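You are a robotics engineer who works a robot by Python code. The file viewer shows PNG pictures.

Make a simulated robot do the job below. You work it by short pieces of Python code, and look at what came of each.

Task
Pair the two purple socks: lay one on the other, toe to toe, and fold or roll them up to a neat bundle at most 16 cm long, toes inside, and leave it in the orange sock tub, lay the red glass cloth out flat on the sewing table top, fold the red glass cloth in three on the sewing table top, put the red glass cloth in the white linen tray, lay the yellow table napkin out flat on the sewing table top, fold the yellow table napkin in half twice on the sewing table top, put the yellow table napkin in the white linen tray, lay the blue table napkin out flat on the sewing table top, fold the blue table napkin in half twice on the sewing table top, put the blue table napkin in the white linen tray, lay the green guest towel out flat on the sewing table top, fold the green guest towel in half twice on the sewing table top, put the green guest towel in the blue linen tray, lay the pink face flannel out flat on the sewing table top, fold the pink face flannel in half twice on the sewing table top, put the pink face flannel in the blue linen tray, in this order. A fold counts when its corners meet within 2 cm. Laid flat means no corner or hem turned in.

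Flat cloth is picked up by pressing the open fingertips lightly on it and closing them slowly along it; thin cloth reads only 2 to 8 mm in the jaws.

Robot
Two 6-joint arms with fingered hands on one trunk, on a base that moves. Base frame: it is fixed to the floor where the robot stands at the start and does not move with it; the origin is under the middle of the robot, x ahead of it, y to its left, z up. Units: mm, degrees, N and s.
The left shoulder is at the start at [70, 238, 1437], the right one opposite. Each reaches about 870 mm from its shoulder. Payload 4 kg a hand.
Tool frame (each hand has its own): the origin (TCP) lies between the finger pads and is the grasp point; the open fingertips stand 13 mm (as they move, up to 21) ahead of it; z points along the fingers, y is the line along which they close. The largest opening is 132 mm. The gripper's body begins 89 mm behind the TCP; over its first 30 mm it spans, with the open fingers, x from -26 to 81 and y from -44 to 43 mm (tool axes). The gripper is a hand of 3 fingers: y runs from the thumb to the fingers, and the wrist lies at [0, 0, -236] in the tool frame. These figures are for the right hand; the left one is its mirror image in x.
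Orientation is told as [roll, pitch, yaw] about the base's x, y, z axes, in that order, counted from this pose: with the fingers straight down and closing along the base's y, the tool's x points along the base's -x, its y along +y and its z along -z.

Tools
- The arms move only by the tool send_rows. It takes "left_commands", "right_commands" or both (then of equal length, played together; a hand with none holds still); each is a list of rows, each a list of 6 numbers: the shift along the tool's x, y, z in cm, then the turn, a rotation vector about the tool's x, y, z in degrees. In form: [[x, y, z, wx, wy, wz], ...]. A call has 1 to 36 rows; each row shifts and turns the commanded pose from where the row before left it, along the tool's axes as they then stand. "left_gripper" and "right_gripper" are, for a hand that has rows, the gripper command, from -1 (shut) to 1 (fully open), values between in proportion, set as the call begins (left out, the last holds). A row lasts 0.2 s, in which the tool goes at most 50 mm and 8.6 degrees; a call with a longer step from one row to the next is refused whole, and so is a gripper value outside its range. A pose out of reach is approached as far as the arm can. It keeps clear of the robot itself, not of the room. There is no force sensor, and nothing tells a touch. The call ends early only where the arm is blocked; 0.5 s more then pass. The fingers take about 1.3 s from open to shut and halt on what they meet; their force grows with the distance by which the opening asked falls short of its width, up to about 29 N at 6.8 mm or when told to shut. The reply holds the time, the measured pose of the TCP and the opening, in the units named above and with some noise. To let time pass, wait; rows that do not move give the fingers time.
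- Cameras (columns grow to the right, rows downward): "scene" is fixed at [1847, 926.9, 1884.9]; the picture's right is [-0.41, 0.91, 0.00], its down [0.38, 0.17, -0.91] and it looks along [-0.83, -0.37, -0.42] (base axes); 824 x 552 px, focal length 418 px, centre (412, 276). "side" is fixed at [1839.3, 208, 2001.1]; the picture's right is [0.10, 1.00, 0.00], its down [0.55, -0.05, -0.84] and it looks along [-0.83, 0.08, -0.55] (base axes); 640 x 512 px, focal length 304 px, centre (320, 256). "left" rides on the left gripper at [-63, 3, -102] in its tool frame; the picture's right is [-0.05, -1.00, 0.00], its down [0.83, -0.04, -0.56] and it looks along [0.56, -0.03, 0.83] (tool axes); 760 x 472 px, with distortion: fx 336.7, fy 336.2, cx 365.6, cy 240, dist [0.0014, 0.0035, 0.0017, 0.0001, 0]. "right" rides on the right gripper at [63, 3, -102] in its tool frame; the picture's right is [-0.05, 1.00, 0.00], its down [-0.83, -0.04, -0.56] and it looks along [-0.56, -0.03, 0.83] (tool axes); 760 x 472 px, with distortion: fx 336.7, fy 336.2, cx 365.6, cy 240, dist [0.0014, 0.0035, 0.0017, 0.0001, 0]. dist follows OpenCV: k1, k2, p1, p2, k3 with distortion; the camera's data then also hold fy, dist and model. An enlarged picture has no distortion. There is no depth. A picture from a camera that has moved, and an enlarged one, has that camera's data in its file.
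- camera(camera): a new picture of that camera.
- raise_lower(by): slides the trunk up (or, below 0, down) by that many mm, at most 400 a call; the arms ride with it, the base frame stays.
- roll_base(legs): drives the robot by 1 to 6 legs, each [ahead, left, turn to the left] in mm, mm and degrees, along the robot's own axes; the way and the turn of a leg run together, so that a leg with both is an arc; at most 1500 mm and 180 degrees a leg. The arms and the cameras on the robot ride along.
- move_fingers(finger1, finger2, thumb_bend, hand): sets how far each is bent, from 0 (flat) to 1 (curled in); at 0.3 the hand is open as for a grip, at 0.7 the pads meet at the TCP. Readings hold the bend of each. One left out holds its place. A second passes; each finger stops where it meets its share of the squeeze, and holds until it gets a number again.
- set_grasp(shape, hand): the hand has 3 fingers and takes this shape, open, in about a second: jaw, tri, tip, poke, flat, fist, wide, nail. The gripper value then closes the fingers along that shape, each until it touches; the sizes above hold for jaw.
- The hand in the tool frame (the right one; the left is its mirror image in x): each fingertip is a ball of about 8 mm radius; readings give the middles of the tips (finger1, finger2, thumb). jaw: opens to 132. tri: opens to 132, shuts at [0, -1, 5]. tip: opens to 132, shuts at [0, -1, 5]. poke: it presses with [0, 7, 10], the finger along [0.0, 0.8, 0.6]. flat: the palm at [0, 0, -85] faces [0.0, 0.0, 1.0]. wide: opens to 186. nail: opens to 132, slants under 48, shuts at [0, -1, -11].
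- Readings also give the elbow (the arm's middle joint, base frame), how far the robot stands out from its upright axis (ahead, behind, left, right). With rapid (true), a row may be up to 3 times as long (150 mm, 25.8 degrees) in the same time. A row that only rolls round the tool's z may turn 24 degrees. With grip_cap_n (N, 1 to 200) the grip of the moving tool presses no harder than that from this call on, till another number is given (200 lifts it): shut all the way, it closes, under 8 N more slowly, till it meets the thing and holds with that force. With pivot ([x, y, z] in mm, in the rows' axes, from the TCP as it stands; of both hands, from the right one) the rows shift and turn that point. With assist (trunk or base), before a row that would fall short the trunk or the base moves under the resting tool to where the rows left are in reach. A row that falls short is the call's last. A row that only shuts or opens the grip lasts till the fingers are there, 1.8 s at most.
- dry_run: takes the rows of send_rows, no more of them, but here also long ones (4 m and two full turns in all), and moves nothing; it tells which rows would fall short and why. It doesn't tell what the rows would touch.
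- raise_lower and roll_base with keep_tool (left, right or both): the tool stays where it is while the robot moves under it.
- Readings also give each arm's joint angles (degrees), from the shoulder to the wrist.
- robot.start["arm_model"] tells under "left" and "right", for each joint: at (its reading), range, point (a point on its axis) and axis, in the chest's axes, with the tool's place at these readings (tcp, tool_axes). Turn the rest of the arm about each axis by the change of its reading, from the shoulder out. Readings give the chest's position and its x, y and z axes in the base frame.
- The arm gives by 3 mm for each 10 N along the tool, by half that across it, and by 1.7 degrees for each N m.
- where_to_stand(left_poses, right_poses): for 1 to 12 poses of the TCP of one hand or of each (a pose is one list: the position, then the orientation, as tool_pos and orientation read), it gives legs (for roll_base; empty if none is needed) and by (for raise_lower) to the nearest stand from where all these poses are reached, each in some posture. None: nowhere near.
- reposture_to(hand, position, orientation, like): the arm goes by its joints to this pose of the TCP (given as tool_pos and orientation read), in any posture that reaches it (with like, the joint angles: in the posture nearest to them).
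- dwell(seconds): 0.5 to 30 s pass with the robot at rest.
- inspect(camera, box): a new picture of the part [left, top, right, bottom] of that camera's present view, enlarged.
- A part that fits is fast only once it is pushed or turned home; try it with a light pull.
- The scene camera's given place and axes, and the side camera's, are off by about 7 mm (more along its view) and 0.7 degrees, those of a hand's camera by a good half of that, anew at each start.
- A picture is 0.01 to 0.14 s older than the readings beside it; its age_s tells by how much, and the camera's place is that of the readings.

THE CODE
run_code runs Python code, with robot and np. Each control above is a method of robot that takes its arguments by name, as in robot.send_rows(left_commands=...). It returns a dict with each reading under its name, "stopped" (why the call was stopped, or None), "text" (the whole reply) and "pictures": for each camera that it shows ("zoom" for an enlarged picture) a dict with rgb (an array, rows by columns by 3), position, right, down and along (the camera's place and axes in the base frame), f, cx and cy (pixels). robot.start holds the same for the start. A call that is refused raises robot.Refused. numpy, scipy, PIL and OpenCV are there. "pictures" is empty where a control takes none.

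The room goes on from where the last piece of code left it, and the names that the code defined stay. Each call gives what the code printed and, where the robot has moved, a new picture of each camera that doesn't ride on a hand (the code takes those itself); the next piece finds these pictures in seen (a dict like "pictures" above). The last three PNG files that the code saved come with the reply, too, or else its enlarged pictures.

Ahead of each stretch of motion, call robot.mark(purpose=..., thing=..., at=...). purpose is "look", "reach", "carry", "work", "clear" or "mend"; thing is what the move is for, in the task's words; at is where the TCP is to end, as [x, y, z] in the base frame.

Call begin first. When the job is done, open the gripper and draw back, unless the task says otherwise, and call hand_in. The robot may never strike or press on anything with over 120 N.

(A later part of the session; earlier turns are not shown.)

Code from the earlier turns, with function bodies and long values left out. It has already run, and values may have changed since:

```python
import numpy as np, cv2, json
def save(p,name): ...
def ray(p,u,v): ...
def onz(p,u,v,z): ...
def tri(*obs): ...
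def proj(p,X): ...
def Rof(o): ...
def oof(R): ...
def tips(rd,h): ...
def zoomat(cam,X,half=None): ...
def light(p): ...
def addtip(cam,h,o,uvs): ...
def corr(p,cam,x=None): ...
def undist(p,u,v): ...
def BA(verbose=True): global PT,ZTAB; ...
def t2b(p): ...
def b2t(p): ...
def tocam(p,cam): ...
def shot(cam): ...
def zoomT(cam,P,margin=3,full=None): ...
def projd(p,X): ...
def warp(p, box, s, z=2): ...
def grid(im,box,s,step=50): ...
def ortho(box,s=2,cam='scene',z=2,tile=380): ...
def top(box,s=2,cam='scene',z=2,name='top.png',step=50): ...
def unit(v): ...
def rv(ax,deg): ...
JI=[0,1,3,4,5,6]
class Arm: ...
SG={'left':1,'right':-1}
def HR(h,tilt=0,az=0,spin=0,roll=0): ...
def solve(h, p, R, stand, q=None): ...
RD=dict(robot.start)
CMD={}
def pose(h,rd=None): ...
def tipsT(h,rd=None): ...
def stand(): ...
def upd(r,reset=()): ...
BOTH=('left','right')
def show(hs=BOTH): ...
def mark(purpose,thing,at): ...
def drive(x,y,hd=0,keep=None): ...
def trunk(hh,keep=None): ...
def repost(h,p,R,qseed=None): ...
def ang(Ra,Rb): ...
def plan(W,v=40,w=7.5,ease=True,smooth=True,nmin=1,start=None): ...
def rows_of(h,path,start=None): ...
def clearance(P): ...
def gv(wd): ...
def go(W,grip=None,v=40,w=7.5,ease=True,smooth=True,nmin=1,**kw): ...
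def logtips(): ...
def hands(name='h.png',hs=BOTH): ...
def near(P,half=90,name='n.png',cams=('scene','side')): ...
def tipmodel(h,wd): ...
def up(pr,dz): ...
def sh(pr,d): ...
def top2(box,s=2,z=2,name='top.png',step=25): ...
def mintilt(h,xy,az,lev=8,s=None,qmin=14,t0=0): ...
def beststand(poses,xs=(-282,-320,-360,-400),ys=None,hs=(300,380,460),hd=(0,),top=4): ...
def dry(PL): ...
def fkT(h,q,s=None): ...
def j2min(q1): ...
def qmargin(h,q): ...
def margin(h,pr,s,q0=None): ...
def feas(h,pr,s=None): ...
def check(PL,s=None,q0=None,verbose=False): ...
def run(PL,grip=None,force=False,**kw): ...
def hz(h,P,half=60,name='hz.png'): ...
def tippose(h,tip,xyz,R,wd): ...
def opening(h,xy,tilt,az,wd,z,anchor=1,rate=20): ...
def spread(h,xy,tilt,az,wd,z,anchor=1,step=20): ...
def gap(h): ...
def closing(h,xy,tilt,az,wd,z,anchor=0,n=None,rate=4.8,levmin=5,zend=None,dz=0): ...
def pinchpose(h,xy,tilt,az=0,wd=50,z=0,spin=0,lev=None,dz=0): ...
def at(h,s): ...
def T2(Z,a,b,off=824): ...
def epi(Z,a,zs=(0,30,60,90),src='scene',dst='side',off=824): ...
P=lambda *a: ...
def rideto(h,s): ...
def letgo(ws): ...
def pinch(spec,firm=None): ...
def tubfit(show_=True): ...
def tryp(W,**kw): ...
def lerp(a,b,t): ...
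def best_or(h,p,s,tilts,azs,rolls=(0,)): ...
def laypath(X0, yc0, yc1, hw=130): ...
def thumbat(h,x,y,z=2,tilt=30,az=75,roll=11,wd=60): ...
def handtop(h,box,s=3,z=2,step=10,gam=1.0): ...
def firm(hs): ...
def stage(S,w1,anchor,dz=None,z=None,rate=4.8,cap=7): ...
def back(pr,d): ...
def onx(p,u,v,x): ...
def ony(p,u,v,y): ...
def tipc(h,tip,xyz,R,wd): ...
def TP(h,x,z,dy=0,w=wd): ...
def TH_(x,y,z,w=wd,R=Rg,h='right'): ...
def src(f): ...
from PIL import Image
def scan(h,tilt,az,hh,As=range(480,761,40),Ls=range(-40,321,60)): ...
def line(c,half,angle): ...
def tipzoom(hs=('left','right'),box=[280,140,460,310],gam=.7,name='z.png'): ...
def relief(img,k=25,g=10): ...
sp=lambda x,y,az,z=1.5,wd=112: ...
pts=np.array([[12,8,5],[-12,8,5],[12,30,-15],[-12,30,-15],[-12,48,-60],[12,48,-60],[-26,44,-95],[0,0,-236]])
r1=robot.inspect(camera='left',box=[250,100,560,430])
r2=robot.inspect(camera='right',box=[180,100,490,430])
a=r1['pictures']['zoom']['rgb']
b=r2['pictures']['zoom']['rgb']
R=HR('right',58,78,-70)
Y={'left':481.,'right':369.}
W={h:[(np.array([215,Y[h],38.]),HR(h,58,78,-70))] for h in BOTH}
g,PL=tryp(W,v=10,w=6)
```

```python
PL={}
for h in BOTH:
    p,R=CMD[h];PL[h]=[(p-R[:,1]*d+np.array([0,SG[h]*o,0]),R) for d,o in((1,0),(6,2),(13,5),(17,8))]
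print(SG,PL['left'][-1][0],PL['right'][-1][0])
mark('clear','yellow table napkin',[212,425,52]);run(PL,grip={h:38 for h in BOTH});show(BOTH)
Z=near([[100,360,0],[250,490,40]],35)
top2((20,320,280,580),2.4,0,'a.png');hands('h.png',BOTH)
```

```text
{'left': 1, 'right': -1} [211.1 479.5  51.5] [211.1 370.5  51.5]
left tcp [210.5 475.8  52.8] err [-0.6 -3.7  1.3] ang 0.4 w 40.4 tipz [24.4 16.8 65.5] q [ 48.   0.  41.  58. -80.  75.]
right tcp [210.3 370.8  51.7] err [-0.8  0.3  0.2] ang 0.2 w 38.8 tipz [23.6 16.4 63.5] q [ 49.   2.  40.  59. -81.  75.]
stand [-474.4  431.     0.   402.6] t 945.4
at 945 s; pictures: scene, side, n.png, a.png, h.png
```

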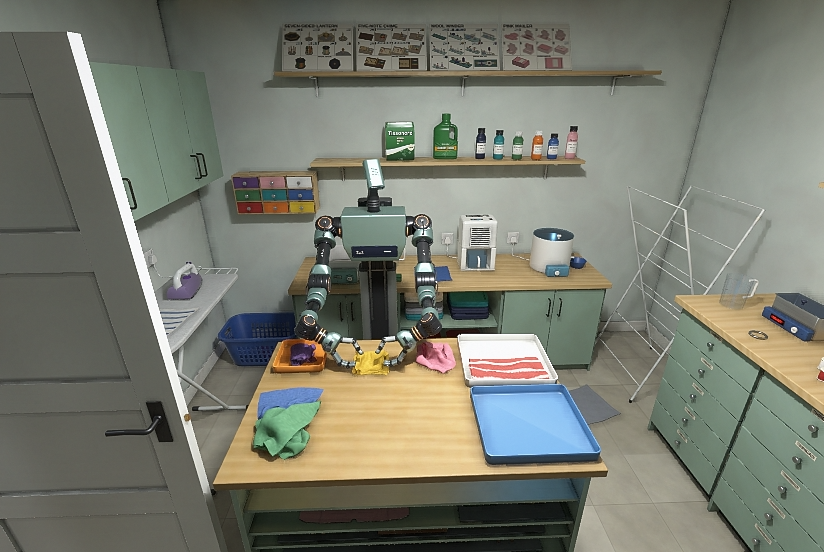

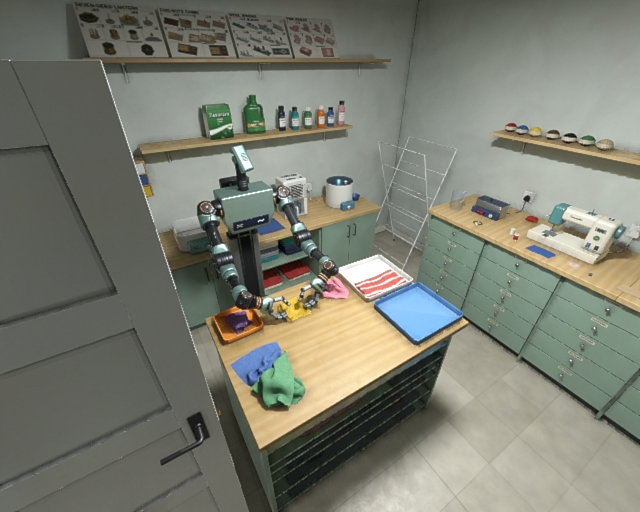

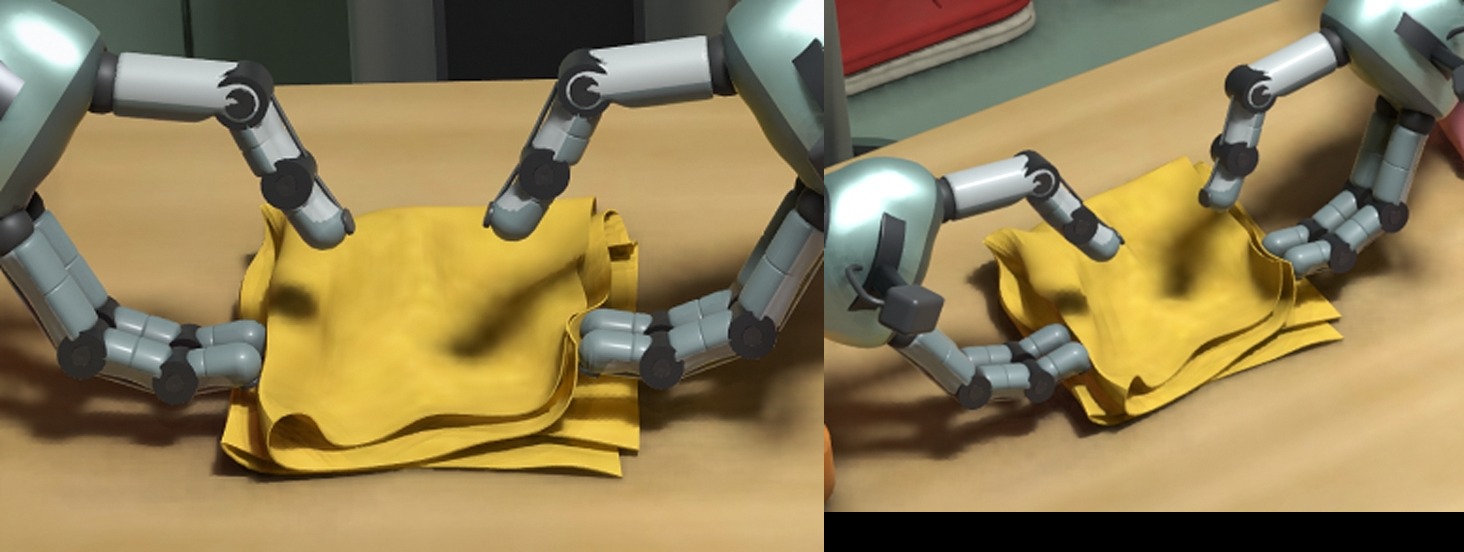

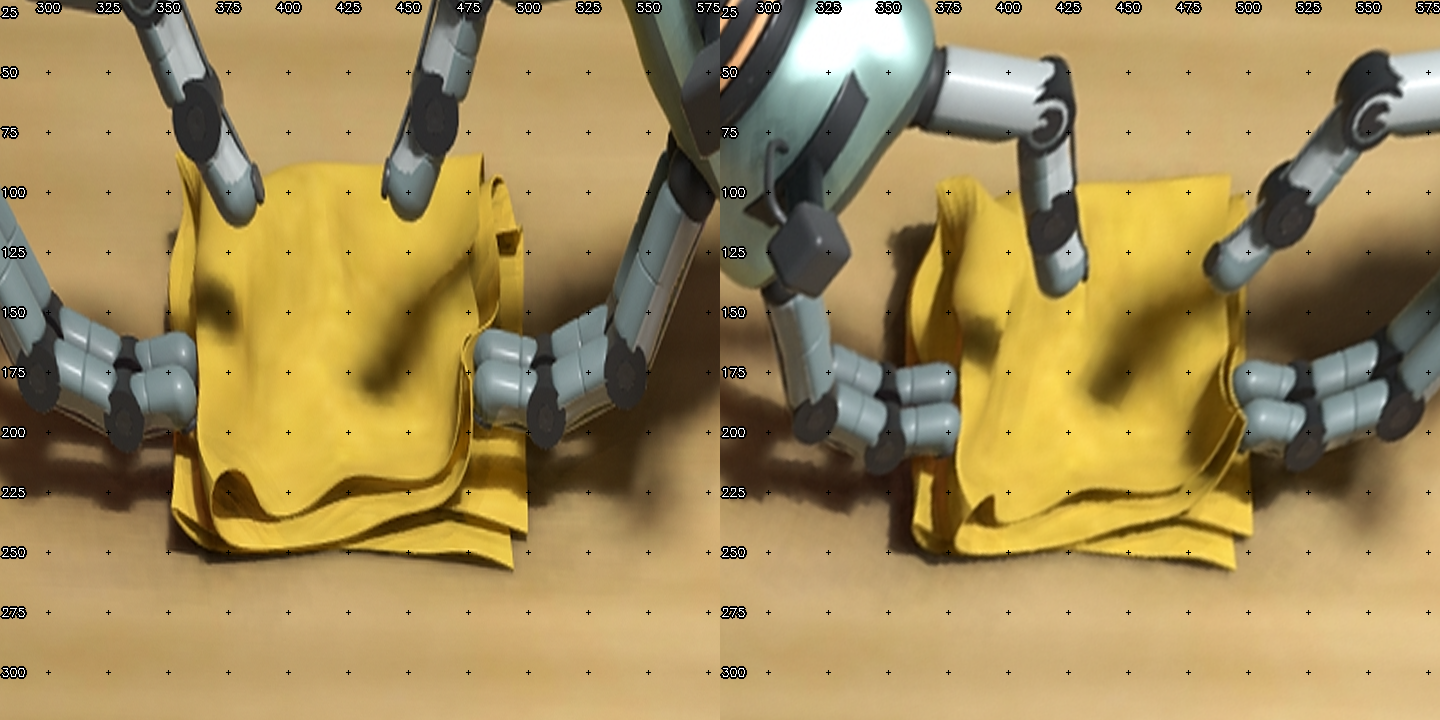

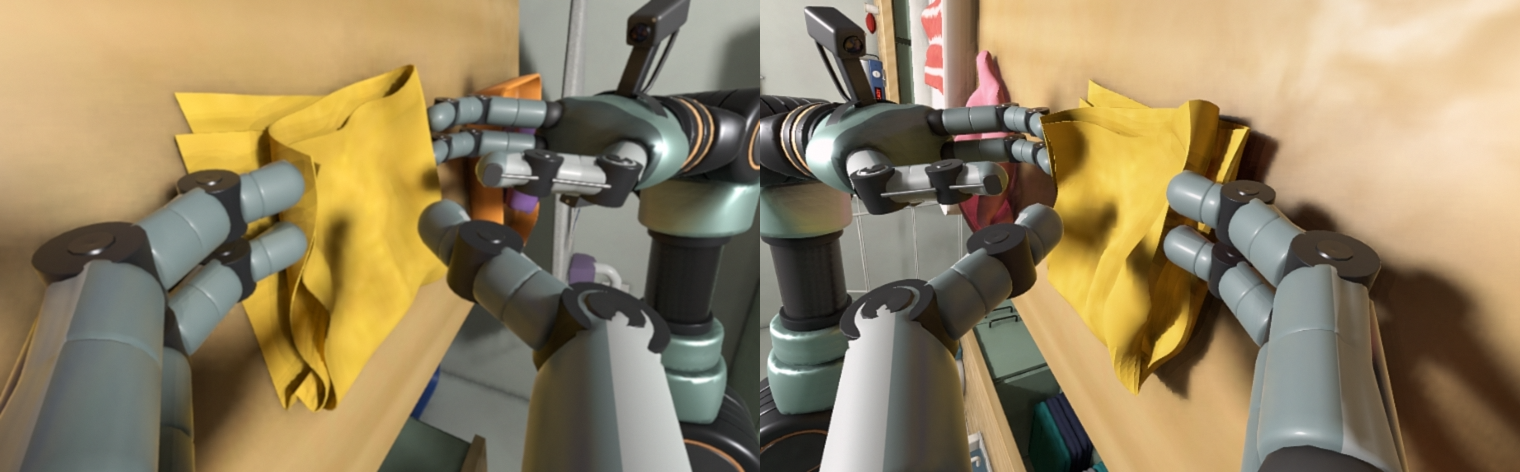

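```python
W={}
for h in BOTH:
    p,R=CMD[h];s=SG[h]
    W[h]=[(p+[0,s*14,1],R),(p+[-3,s*30,12],R),(p+[-15,s*48,55],HR(h,54,72,-55))]
g,PL=tryp(W,v=[7,12,25],w=7)
if g:
    mark('clear','yellow table napkin',[196,425,106]);run(PL);upd(robot.dwell(seconds=1),BOTH);show(BOTH)
    Z=near([[100,360,0],[250,490,40]],35)
    top2((20,320,280,580),2.4,0,'a.png');hands('h.png',BOTH)
```

```text
left tcp [193.1 524.2 106.8] err [0. 0. 0.] ang 0.0 w 40.4 tipz [ 83.9  72.2 115.2] q [ 41.   5.  67.  55. -88.  78.]
right tcp [195.4 323.4 104.7] err [0. 0. 0.] ang 0.0 w 38.7 tipz [ 81.9  70.7 112.5] q [ 41.   6.  65.  56. -88.  77.]
stand [-474.7  431.     0.   402.6] t 948.3
at 948 s; pictures: scene, side, n.png, a.png, h.png
```

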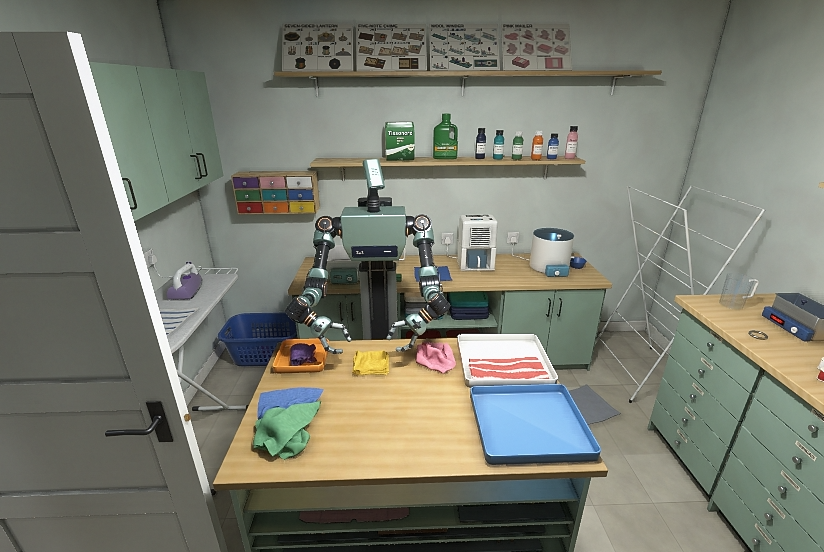

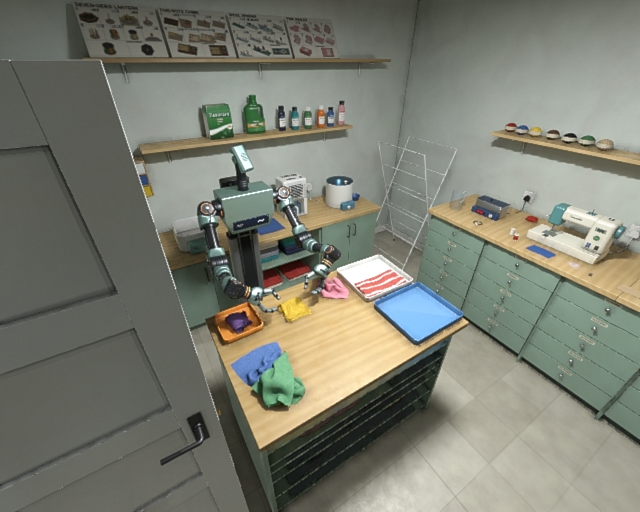

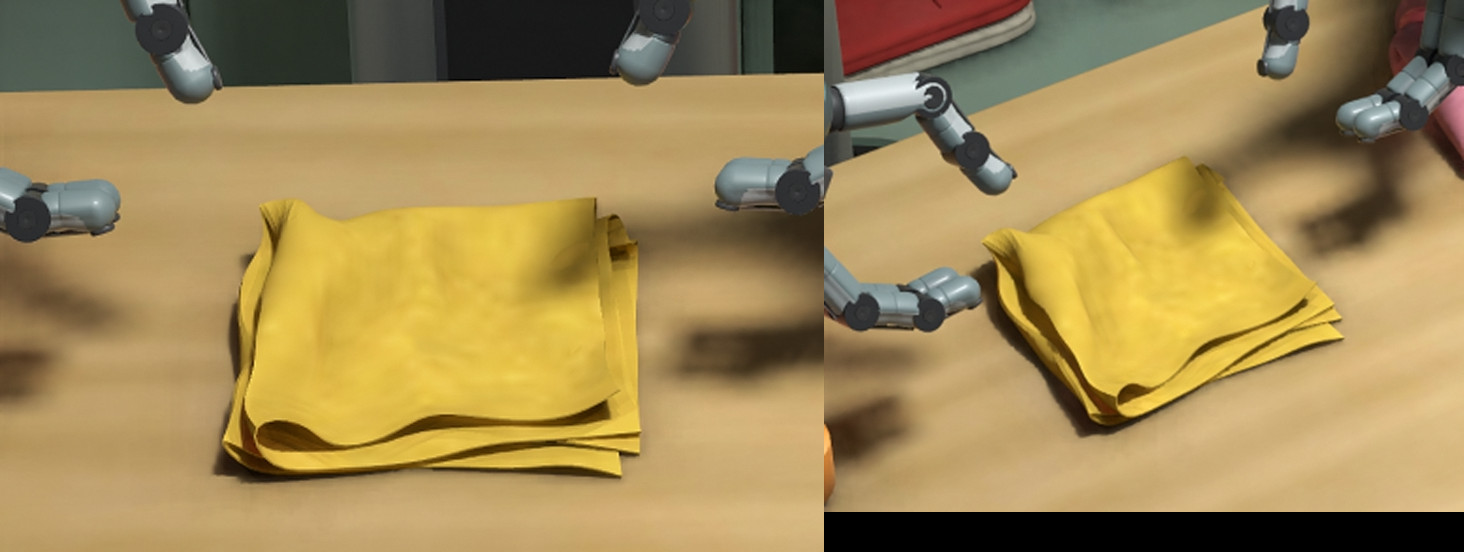

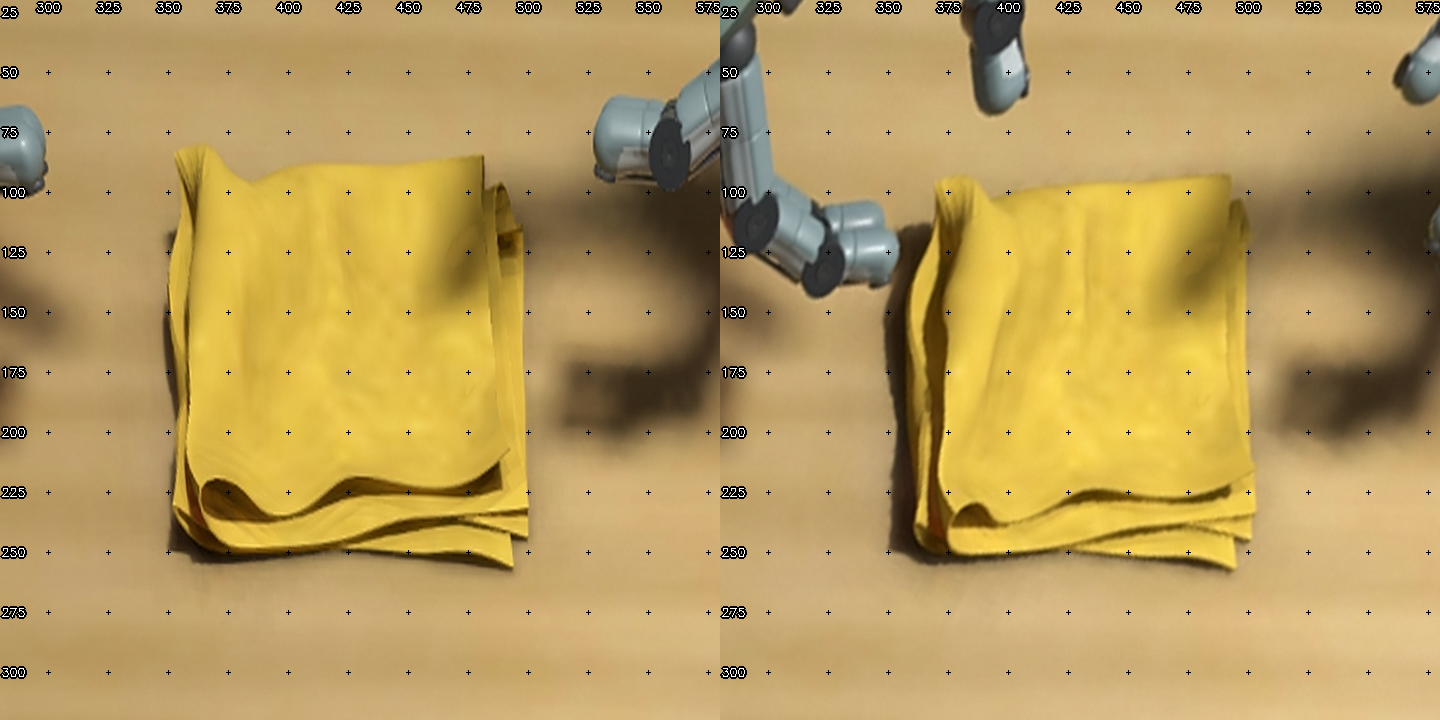

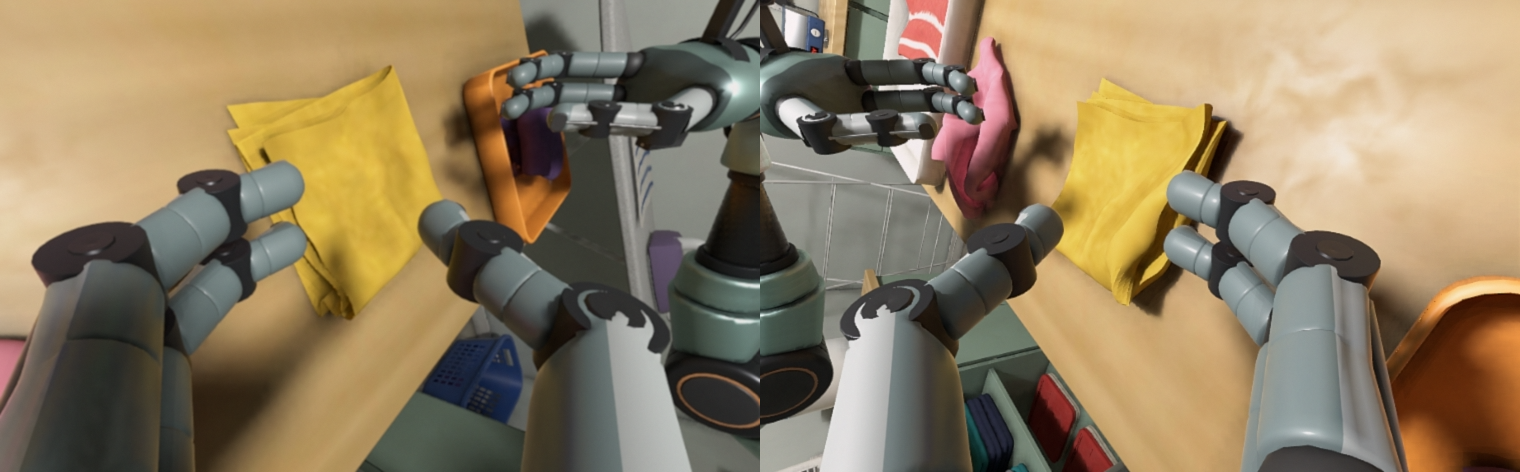

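```python
Z=near([[225,485,0],[260,505,25]],18)
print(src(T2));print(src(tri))
```

```text
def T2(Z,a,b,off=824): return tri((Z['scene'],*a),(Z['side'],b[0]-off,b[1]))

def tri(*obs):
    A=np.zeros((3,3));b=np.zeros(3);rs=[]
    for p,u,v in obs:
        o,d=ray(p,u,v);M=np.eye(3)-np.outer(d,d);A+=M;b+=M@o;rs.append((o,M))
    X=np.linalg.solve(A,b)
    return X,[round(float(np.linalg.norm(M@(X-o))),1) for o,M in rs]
at 948 s; pictures: n.png
```

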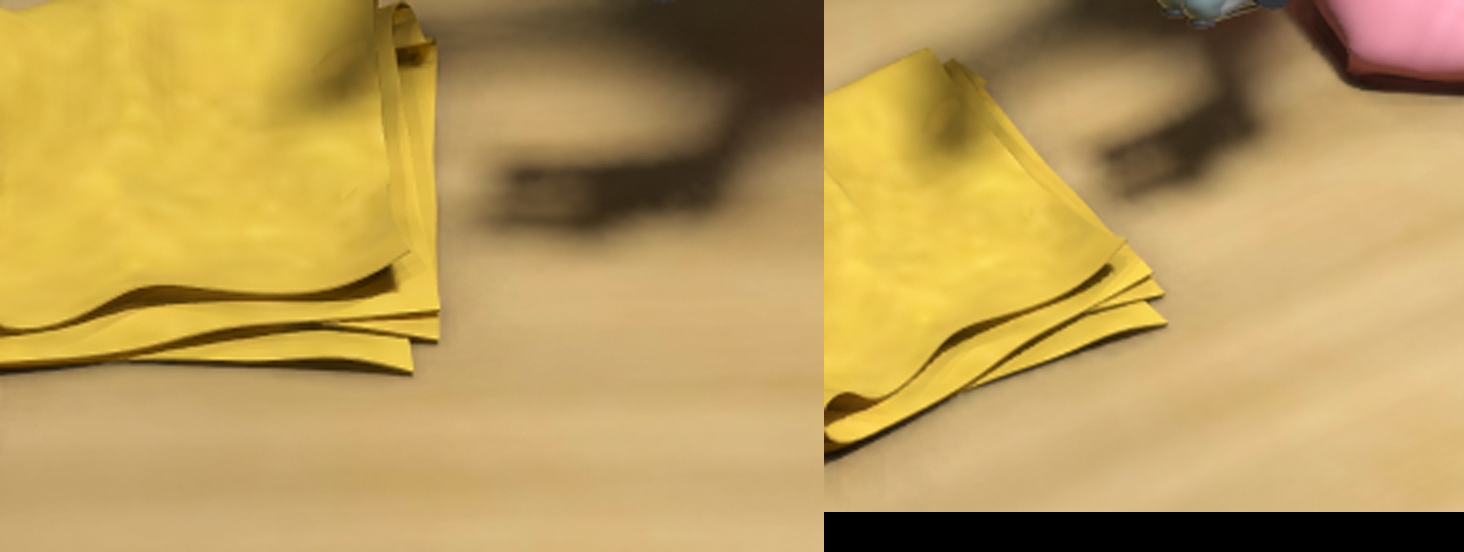

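```python
C=[T2(Z,a,b) for a,b in [((413,373),(1167,323)),((439,340),(1164,294)),((438,310),(1152,273)),((409,250),(1126,239))]]
for c in C: print(c[0].round(1),c[1])
P=np.array([c[0] for c in C]);print(np.linalg.norm(P[:,None]-P[None],axis=2).round())
r1=robot.inspect(camera='left',box=[200,60,360,220])
```

```text
[259.2 494.1   1.7] [0.0, 0.0]
[246.8 500.3   1.8] [0.2, 0.2]
[239.3 500.1   5.4] [0.2, 0.2]
[234.2 493.2  20.1] [0.2, 0.2]
[[ 0. 14. 21. 31.]
 [14.  0.  8. 23.]
 [21.  8.  0. 17.]
 [31. 23. 17.  0.]]
at 948 s; pictures: 2401_zoom.png
```

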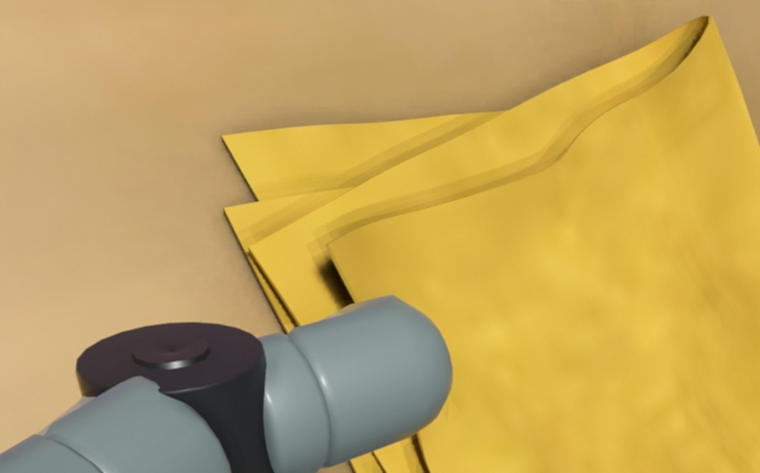

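```python
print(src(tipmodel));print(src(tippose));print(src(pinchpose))
for tilt in (4,15,25,35,45):
    print(tilt,[round(margin('left',(np.array([185,485,12.]),HR('left',tilt,az)),(stand()[0],yy,0,stand()[3])),1) for yy in (431,380,330) for az in (100,110)])
top2((90,280,430,530),7,4,'a.png',step=10)
```

```text
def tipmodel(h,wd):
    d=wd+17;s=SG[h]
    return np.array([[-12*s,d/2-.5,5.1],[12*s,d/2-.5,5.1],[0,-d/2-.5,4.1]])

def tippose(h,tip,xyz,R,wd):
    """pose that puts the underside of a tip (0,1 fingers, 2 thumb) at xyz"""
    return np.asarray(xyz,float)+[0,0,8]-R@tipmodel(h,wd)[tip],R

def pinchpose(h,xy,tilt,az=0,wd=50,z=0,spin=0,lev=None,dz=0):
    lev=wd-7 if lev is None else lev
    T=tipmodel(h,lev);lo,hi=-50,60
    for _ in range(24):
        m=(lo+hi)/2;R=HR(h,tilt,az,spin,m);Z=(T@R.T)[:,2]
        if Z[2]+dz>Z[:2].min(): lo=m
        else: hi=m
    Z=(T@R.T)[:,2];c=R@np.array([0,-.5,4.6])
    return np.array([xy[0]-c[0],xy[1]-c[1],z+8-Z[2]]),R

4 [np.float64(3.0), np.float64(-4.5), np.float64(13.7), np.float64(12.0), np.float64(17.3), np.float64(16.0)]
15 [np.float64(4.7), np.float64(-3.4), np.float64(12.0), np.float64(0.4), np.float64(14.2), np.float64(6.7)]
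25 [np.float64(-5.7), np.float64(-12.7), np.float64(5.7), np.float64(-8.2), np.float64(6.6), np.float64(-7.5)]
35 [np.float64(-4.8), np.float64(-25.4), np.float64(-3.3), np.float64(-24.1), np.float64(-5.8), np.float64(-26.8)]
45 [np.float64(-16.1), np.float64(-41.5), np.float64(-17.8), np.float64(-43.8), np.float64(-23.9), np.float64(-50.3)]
at 948 s; pictures: a.png
```

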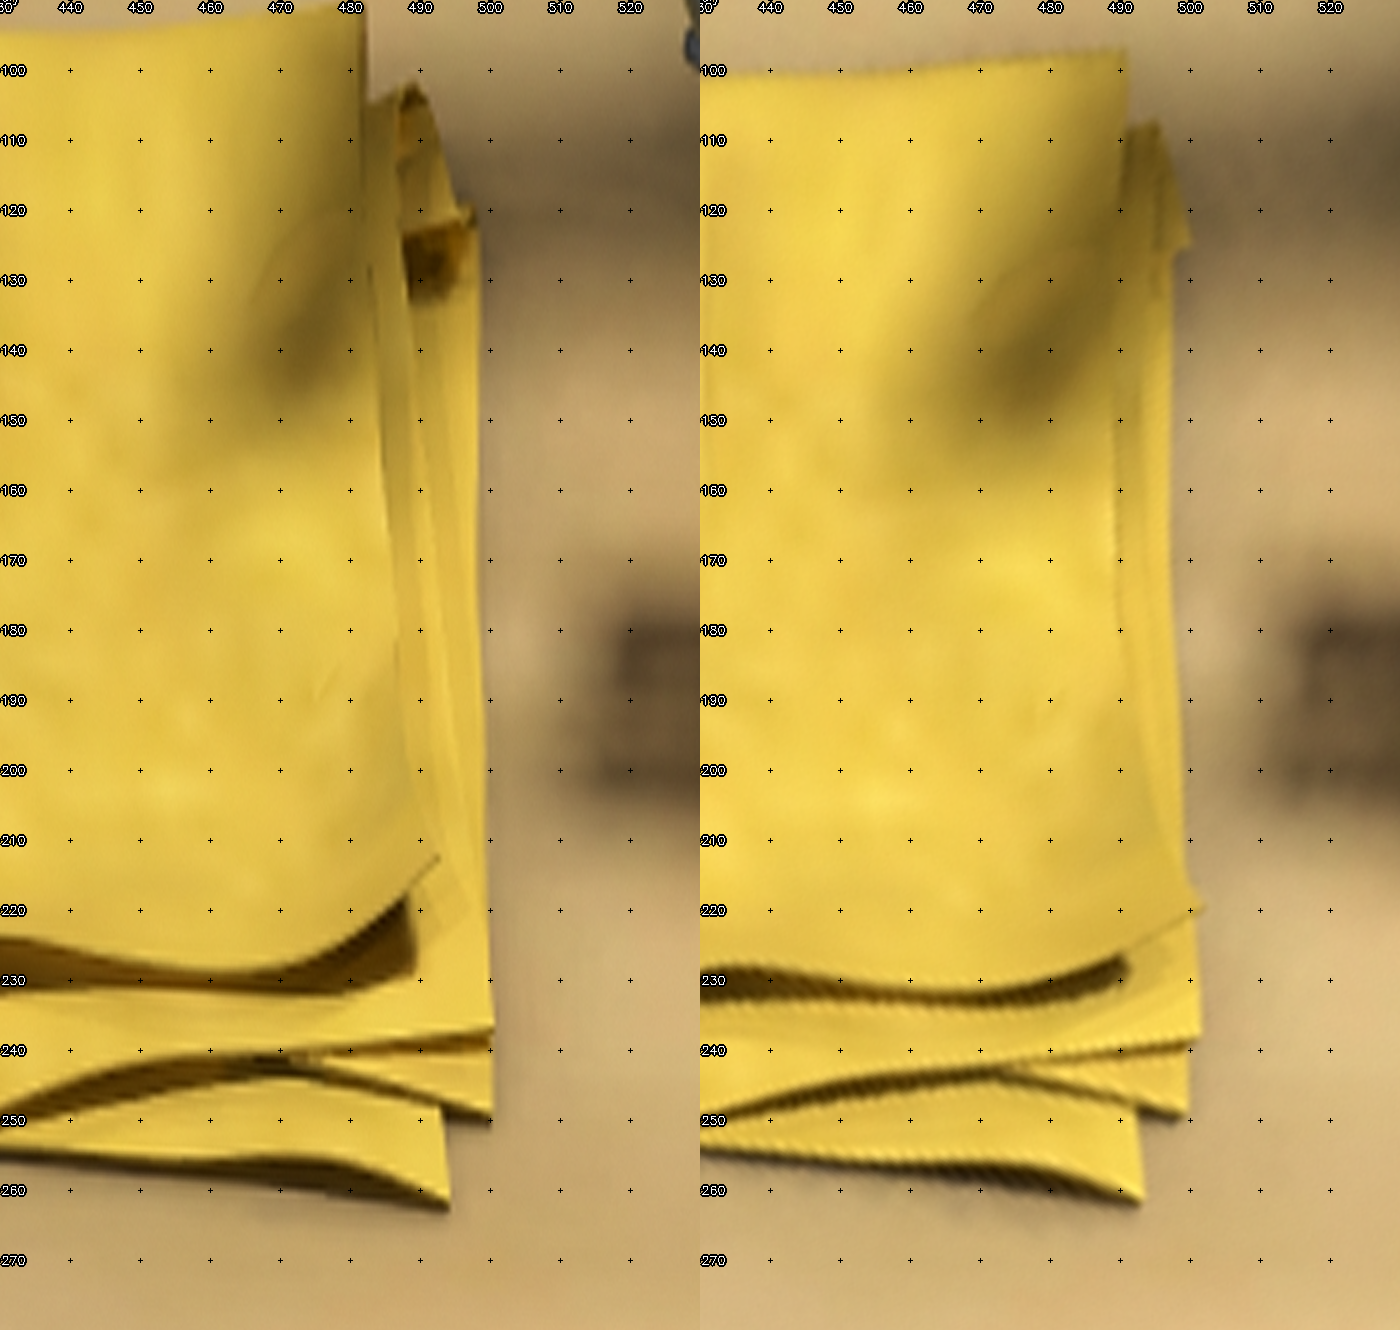

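```python
s0=stand()
for h,(x,y) in (('left',(153,499)),('right',(222,476))):
    for tilt in (25,35,45,55,62):
        print(h,tilt,[round(margin(h,thumbat(h,x,y,3,tilt,az,20,38),s0),1) for az in (45,55,65,75,85,95)])
```

```text
left 25 [np.float64(-18.6), np.float64(-11.8), np.float64(-5.0), np.float64(1.3), np.float64(7.5), np.float64(13.0)]
left 35 [np.float64(-13.5), np.float64(-4.3), np.float64(4.1), np.float64(11.2), np.float64(17.4), np.float64(23.0)]
left 45 [np.float64(-6.1), np.float64(4.5), np.float64(13.3), np.float64(20.3), np.float64(26.3), np.float64(27.9)]
left 55 [np.float64(3.5), np.float64(12.9), np.float64(21.5), np.float64(26.8), np.float64(28.4), np.float64(19.9)]
left 62 [np.float64(9.7), np.float64(18.1), np.float64(20.0), np.float64(20.5), np.float64(20.5), np.float64(9.6)]
right 25 [np.float64(-58.4), np.float64(-28.6), np.float64(-8.4), np.float64(-2.8), np.float64(3.3), np.float64(1.8)]
right 35 [np.float64(-44.9), np.float64(-13.5), np.float64(-5.5), np.float64(2.4), np.float64(9.9), np.float64(-5.2)]
right 45 [np.float64(-20.2), np.float64(-10.5), np.float64(-0.7), np.float64(8.9), np.float64(7.2), np.float64(-16.7)]
right 55 [np.float64(-15.9), np.float64(-5.4), np.float64(5.4), np.float64(16.0), np.float64(-3.1), np.float64(-30.0)]
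right 62 [np.float64(-11.9), np.float64(-1.2), np.float64(10.1), np.float64(9.8), np.float64(-11.8), np.float64(-40.3)]
at 948 s; pictures: none, as the robot has not moved
```

```python
tl=lambda x,y,z: thumbat('left',x,y,z,45,75,18,38)
tr=lambda x,y,z: thumbat('right',x,y,z,52,76,13,38)
W={'left':[tl(158,506,50),tl(153,499.5,14)],'right':[tr(205,440,62),tr(217,474,22)]}
g,PL=tryp(W,v=[30,16],w=7.5);check(PL,verbose=True)
if g:
    mark('mend','yellow table napkin',tr(217,474,8)[0]);run(PL);show(BOTH)
    for h in BOTH: print(tipsT(h).round(1))
    Z=near([[140,460,0],[260,510,25]],40);hands('h.png',BOTH)
```

```text
left rows 14 ikerr 0.0 clear 121 maxdq 7 min|q5| 78 margins [ 95.  11.  56. 110.  27.  98.] q [ 29.  -1.  77.  38. -78.   9.]
right rows 14 ikerr 0.0 clear 126 maxdq 8 min|q5| 63 margins [108.   9.  26. 109.  28.  99.] q [ 51. -10.  36.  44. -63.   2.]
left tcp [180.4 510.8  33.8] err [3.3 1.8 0.4] ang 0.2 w 40.3 tipz [38.9 22.8 14. ] q [ 29.  -2.  77.  38. -78.  10.]
right tcp [242.1 464.1  40.1] err [-0.1 -0.3  1.3] ang 0.1 w 38.7 tipz [44.8 26.4 22.9] q [ 49. -10.  39.  43. -64.   3.]
stand [-474.9  431.4    0.   402.6] t 952.1
[[206.6 505.5  46.9]
 [207.9 523.3  30.8]
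 [155.6 501.7  22. ]]
[[268.4 469.1  52.8]
 [269.3 453.6  34.4]
 [217.2 473.6  30.9]]
at 952 s; pictures: scene, side, n.png, h.png
```

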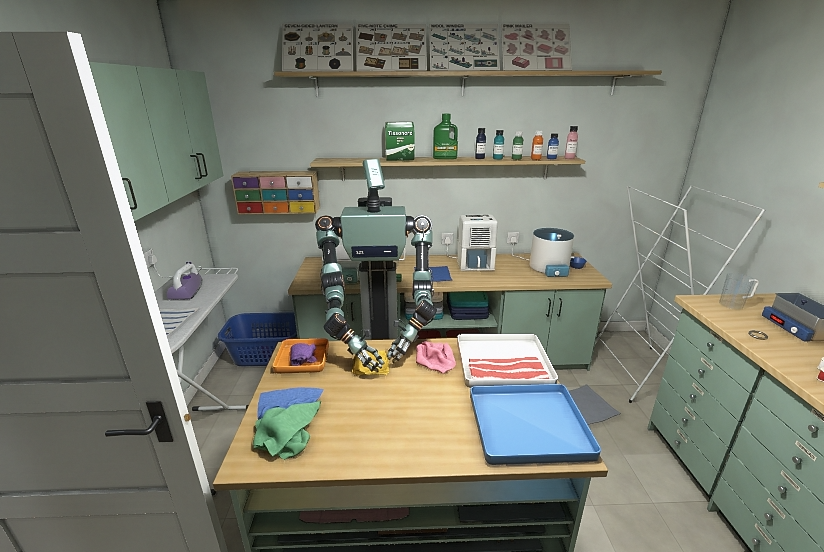

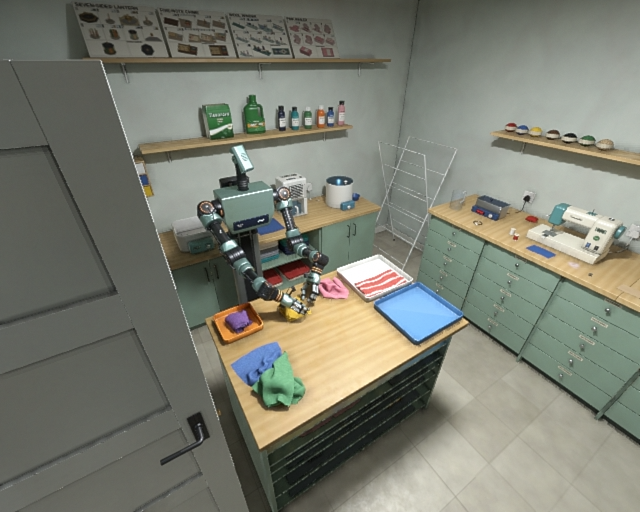

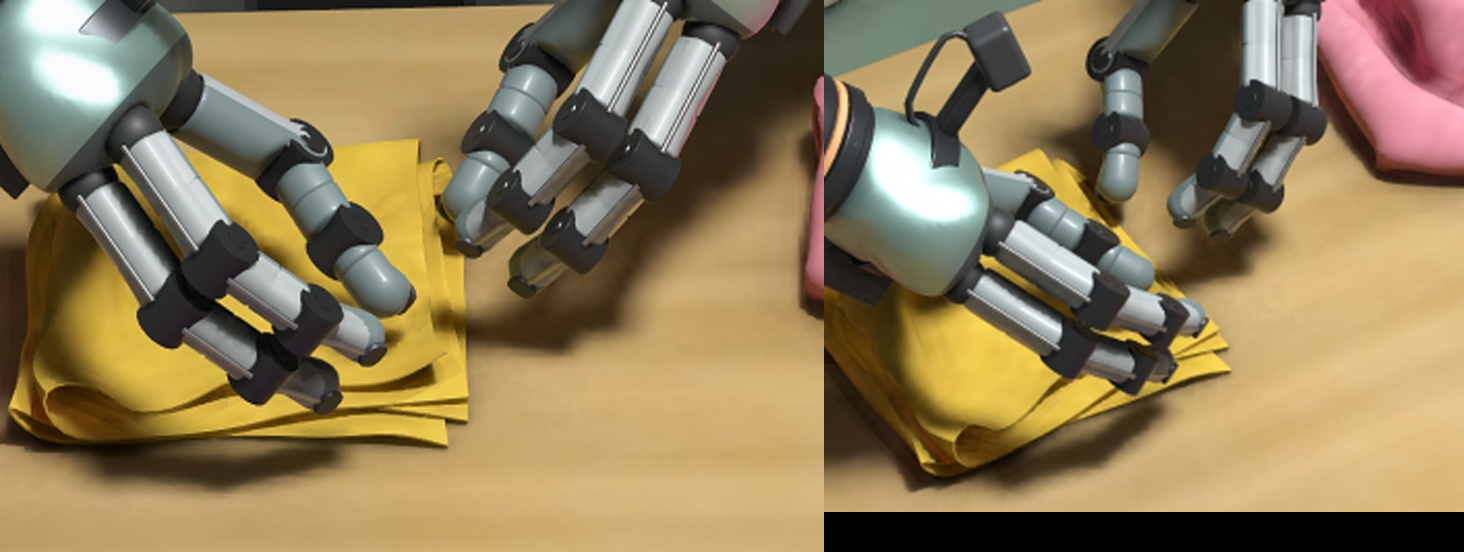

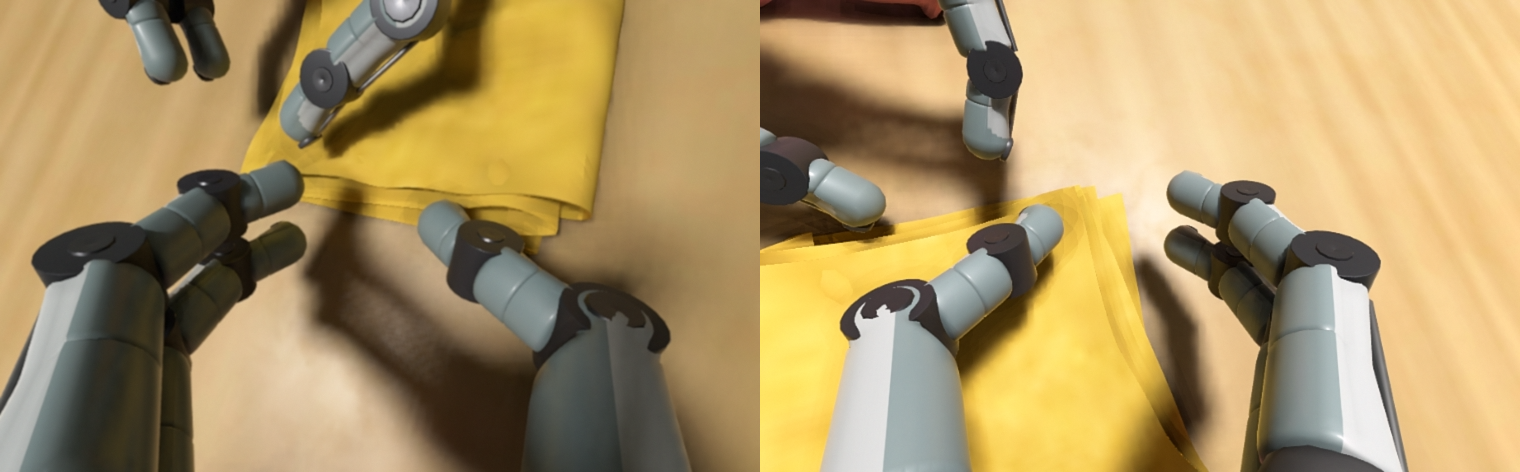

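```python
CMD['left']=pose('left')
PL={'left':[tl(153.5,500,7),tl(153.5,499.5,2),tl(153.5,499.5,.5),tl(153.5,499.5,.5)],'right':[tr(217,474,15),tr(217,474,10),tr(217,474,7.5),tr(217,474,7)]}
run(PL);show(BOTH)
for h in BOTH: print(tipsT(h).round(1))
Z=near([[140,460,0],[260,510,25]],25);hands('h.png',BOTH)
```

```text
left tcp [175.  507.4  22.3] err [-2.7 -1.6  2.4] ang 0.2 w 38.1 tipz [27.4 11.3  3.2] q [ 28.  -2.  76.  38. -77.   9.]
right tcp [242.1 463.3  25.2] err [-0.  -1.1  1.4] ang 0.1 w 38.7 tipz [29.9 11.5  8. ] q [ 50. -10.  34.  44. -62.  -0.]
stand [-476.4  431.5    0.   403. ] t 953.3
[[201.2 502.   35.4]
 [202.4 519.8  19.3]
 [152.3 498.6  11.2]]
[[268.5 468.3  37.9]
 [269.3 452.8  19.5]
 [217.3 472.8  16. ]]
at 953 s; pictures: scene, side, n.png, h.png
```

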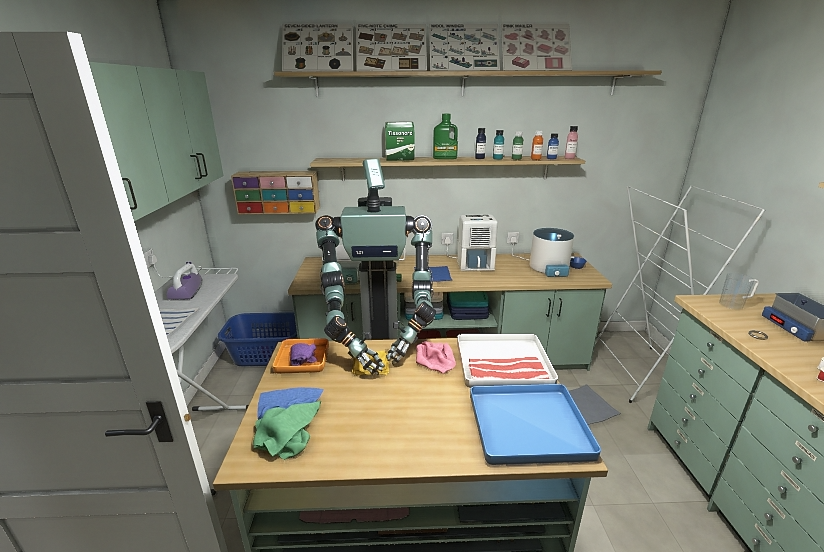

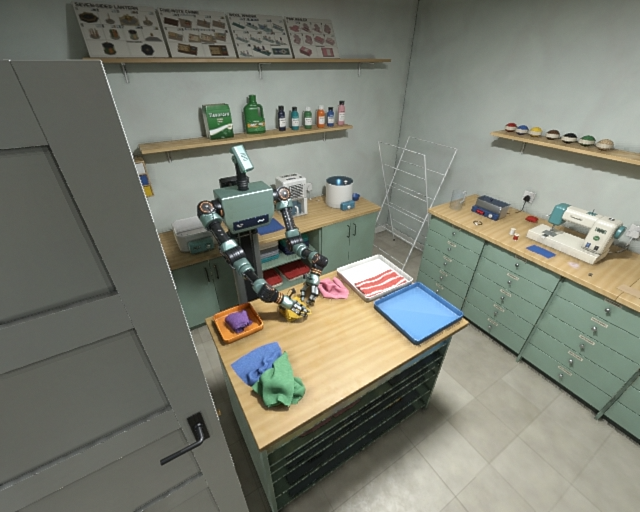

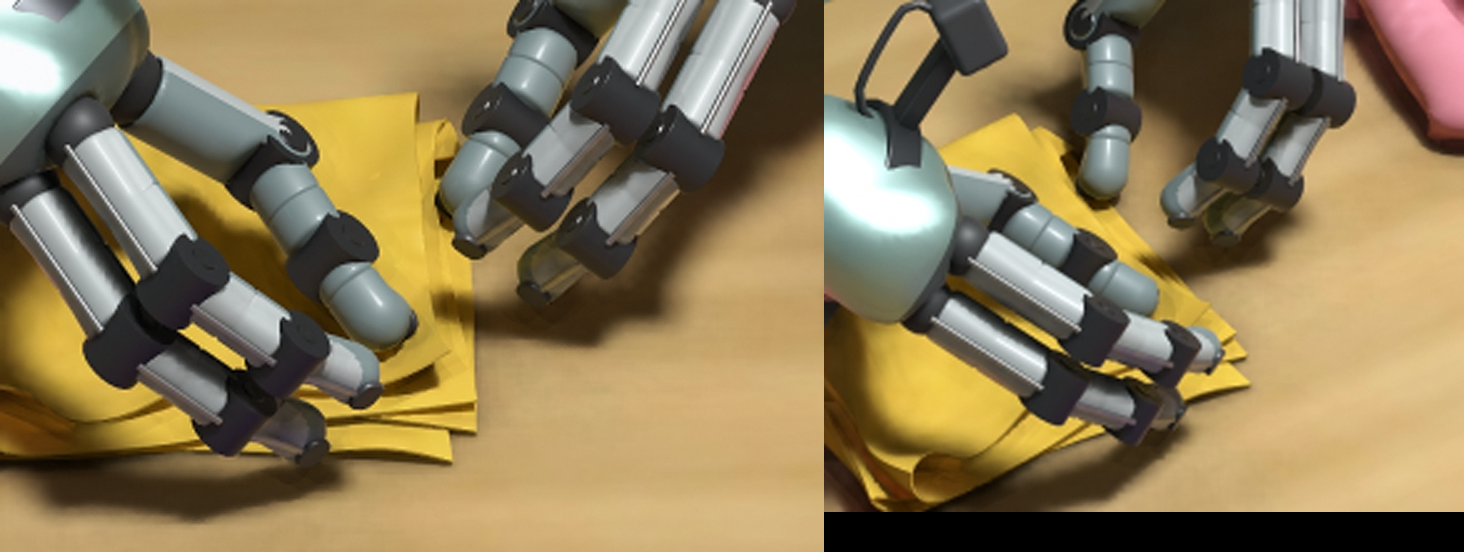

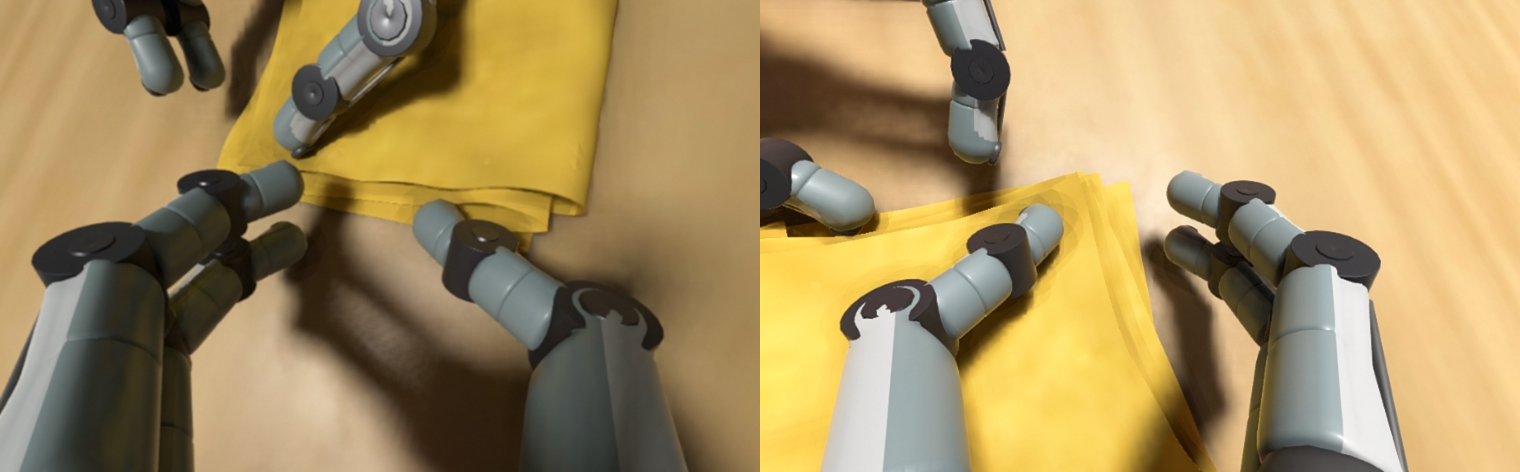

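```python
PL={'right':[tr(217,474,6),tr(220,473.3,6),tr(224,472.3,6),tr(228,471.3,6),tr(231,470.5,6)]}
run(PL);show(BOTH)
for h in BOTH: print(tipsT(h).round(1))
Z=near([[140,460,0],[260,510,25]],25);hands('h.png',BOTH)
```

```text
right rows 5 ikerr 5.8 clear 110 maxdq 12 min|q5| 53 margins [106.  10.  -2. 111.  55. 160.] q [ 64.  -8.   8.  53. -53. -11.]
Traceback (most recent call last):
  File "code396", line 2, in <module>
    run(PL);show(BOTH)
    ~~~^^^^
  File "code33", line 30, in run
    assert ok,'path fails my check'
           ^^
AssertionError: path fails my check
at 953 s; pictures: none, as the robot has not moved
```

```python
s0=stand();q0=np.array(RD['right_joint angles'])[JI]
for tilt in (48,52,56,60):
    print(tilt,[round(margin('right',thumbat('right',234,470,6,tilt,az,15,38),s0,q0),1) for az in (60,64,68,72,76)])
```

```text
48 [np.float64(5.1), np.float64(9.1), np.float64(12.6), np.float64(13.1), np.float64(3.9)]
52 [np.float64(6.8), np.float64(11.1), np.float64(14.9), np.float64(11.5), np.float64(-0.3)]
56 [np.float64(8.7), np.float64(13.2), np.float64(15.5), np.float64(8.6), np.float64(-13.6)]
60 [np.float64(10.8), np.float64(15.5), np.float64(13.2), np.float64(0.4), np.float64(-18.8)]
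at 953 s; pictures: none, as the robot has not moved
```

```python
tr=lambda x,y,z,az=68,roll=14: thumbat('right',x,y,z,52,az,roll,38)
PL={'right':[tr(217,474,6,74),tr(220,473.3,6,72),tr(224,472.3,6,70),tr(228,471.3,6,68.5),tr(231,470.5,6,68)]}
run(PL);show(BOTH)
for h in BOTH: print(tipsT(h).round(1))
Z=near([[140,460,0],[260,510,25]],25);hands('h.png',BOTH)
```

```text
left tcp [175.9 508.3  23.9] err [-1.7 -0.6  4. ] ang 0.3 w 38.6 tipz [29.  12.8  4.3] q [ 28.  -2.  76.  38. -77.   9.]
right tcp [256.6 457.   25. ] err [ 2.2 -0.6  1.8] ang 0.3 w 38.7 tipz [30.2 11.9  7.3] q [ 47. -10.  41.  40. -57.   7.]
stand [-476.1  431.6    0.   403. ] t 955.5
[[202.1 503.1  37. ]
 [203.3 520.8  20.8]
 [151.9 498.8  12.3]]
[[283.2 458.4  38.2]
 [282.3 442.9  19.9]
 [233.5 469.7  15.3]]
at 955 s; pictures: scene, side, n.png, h.png
```

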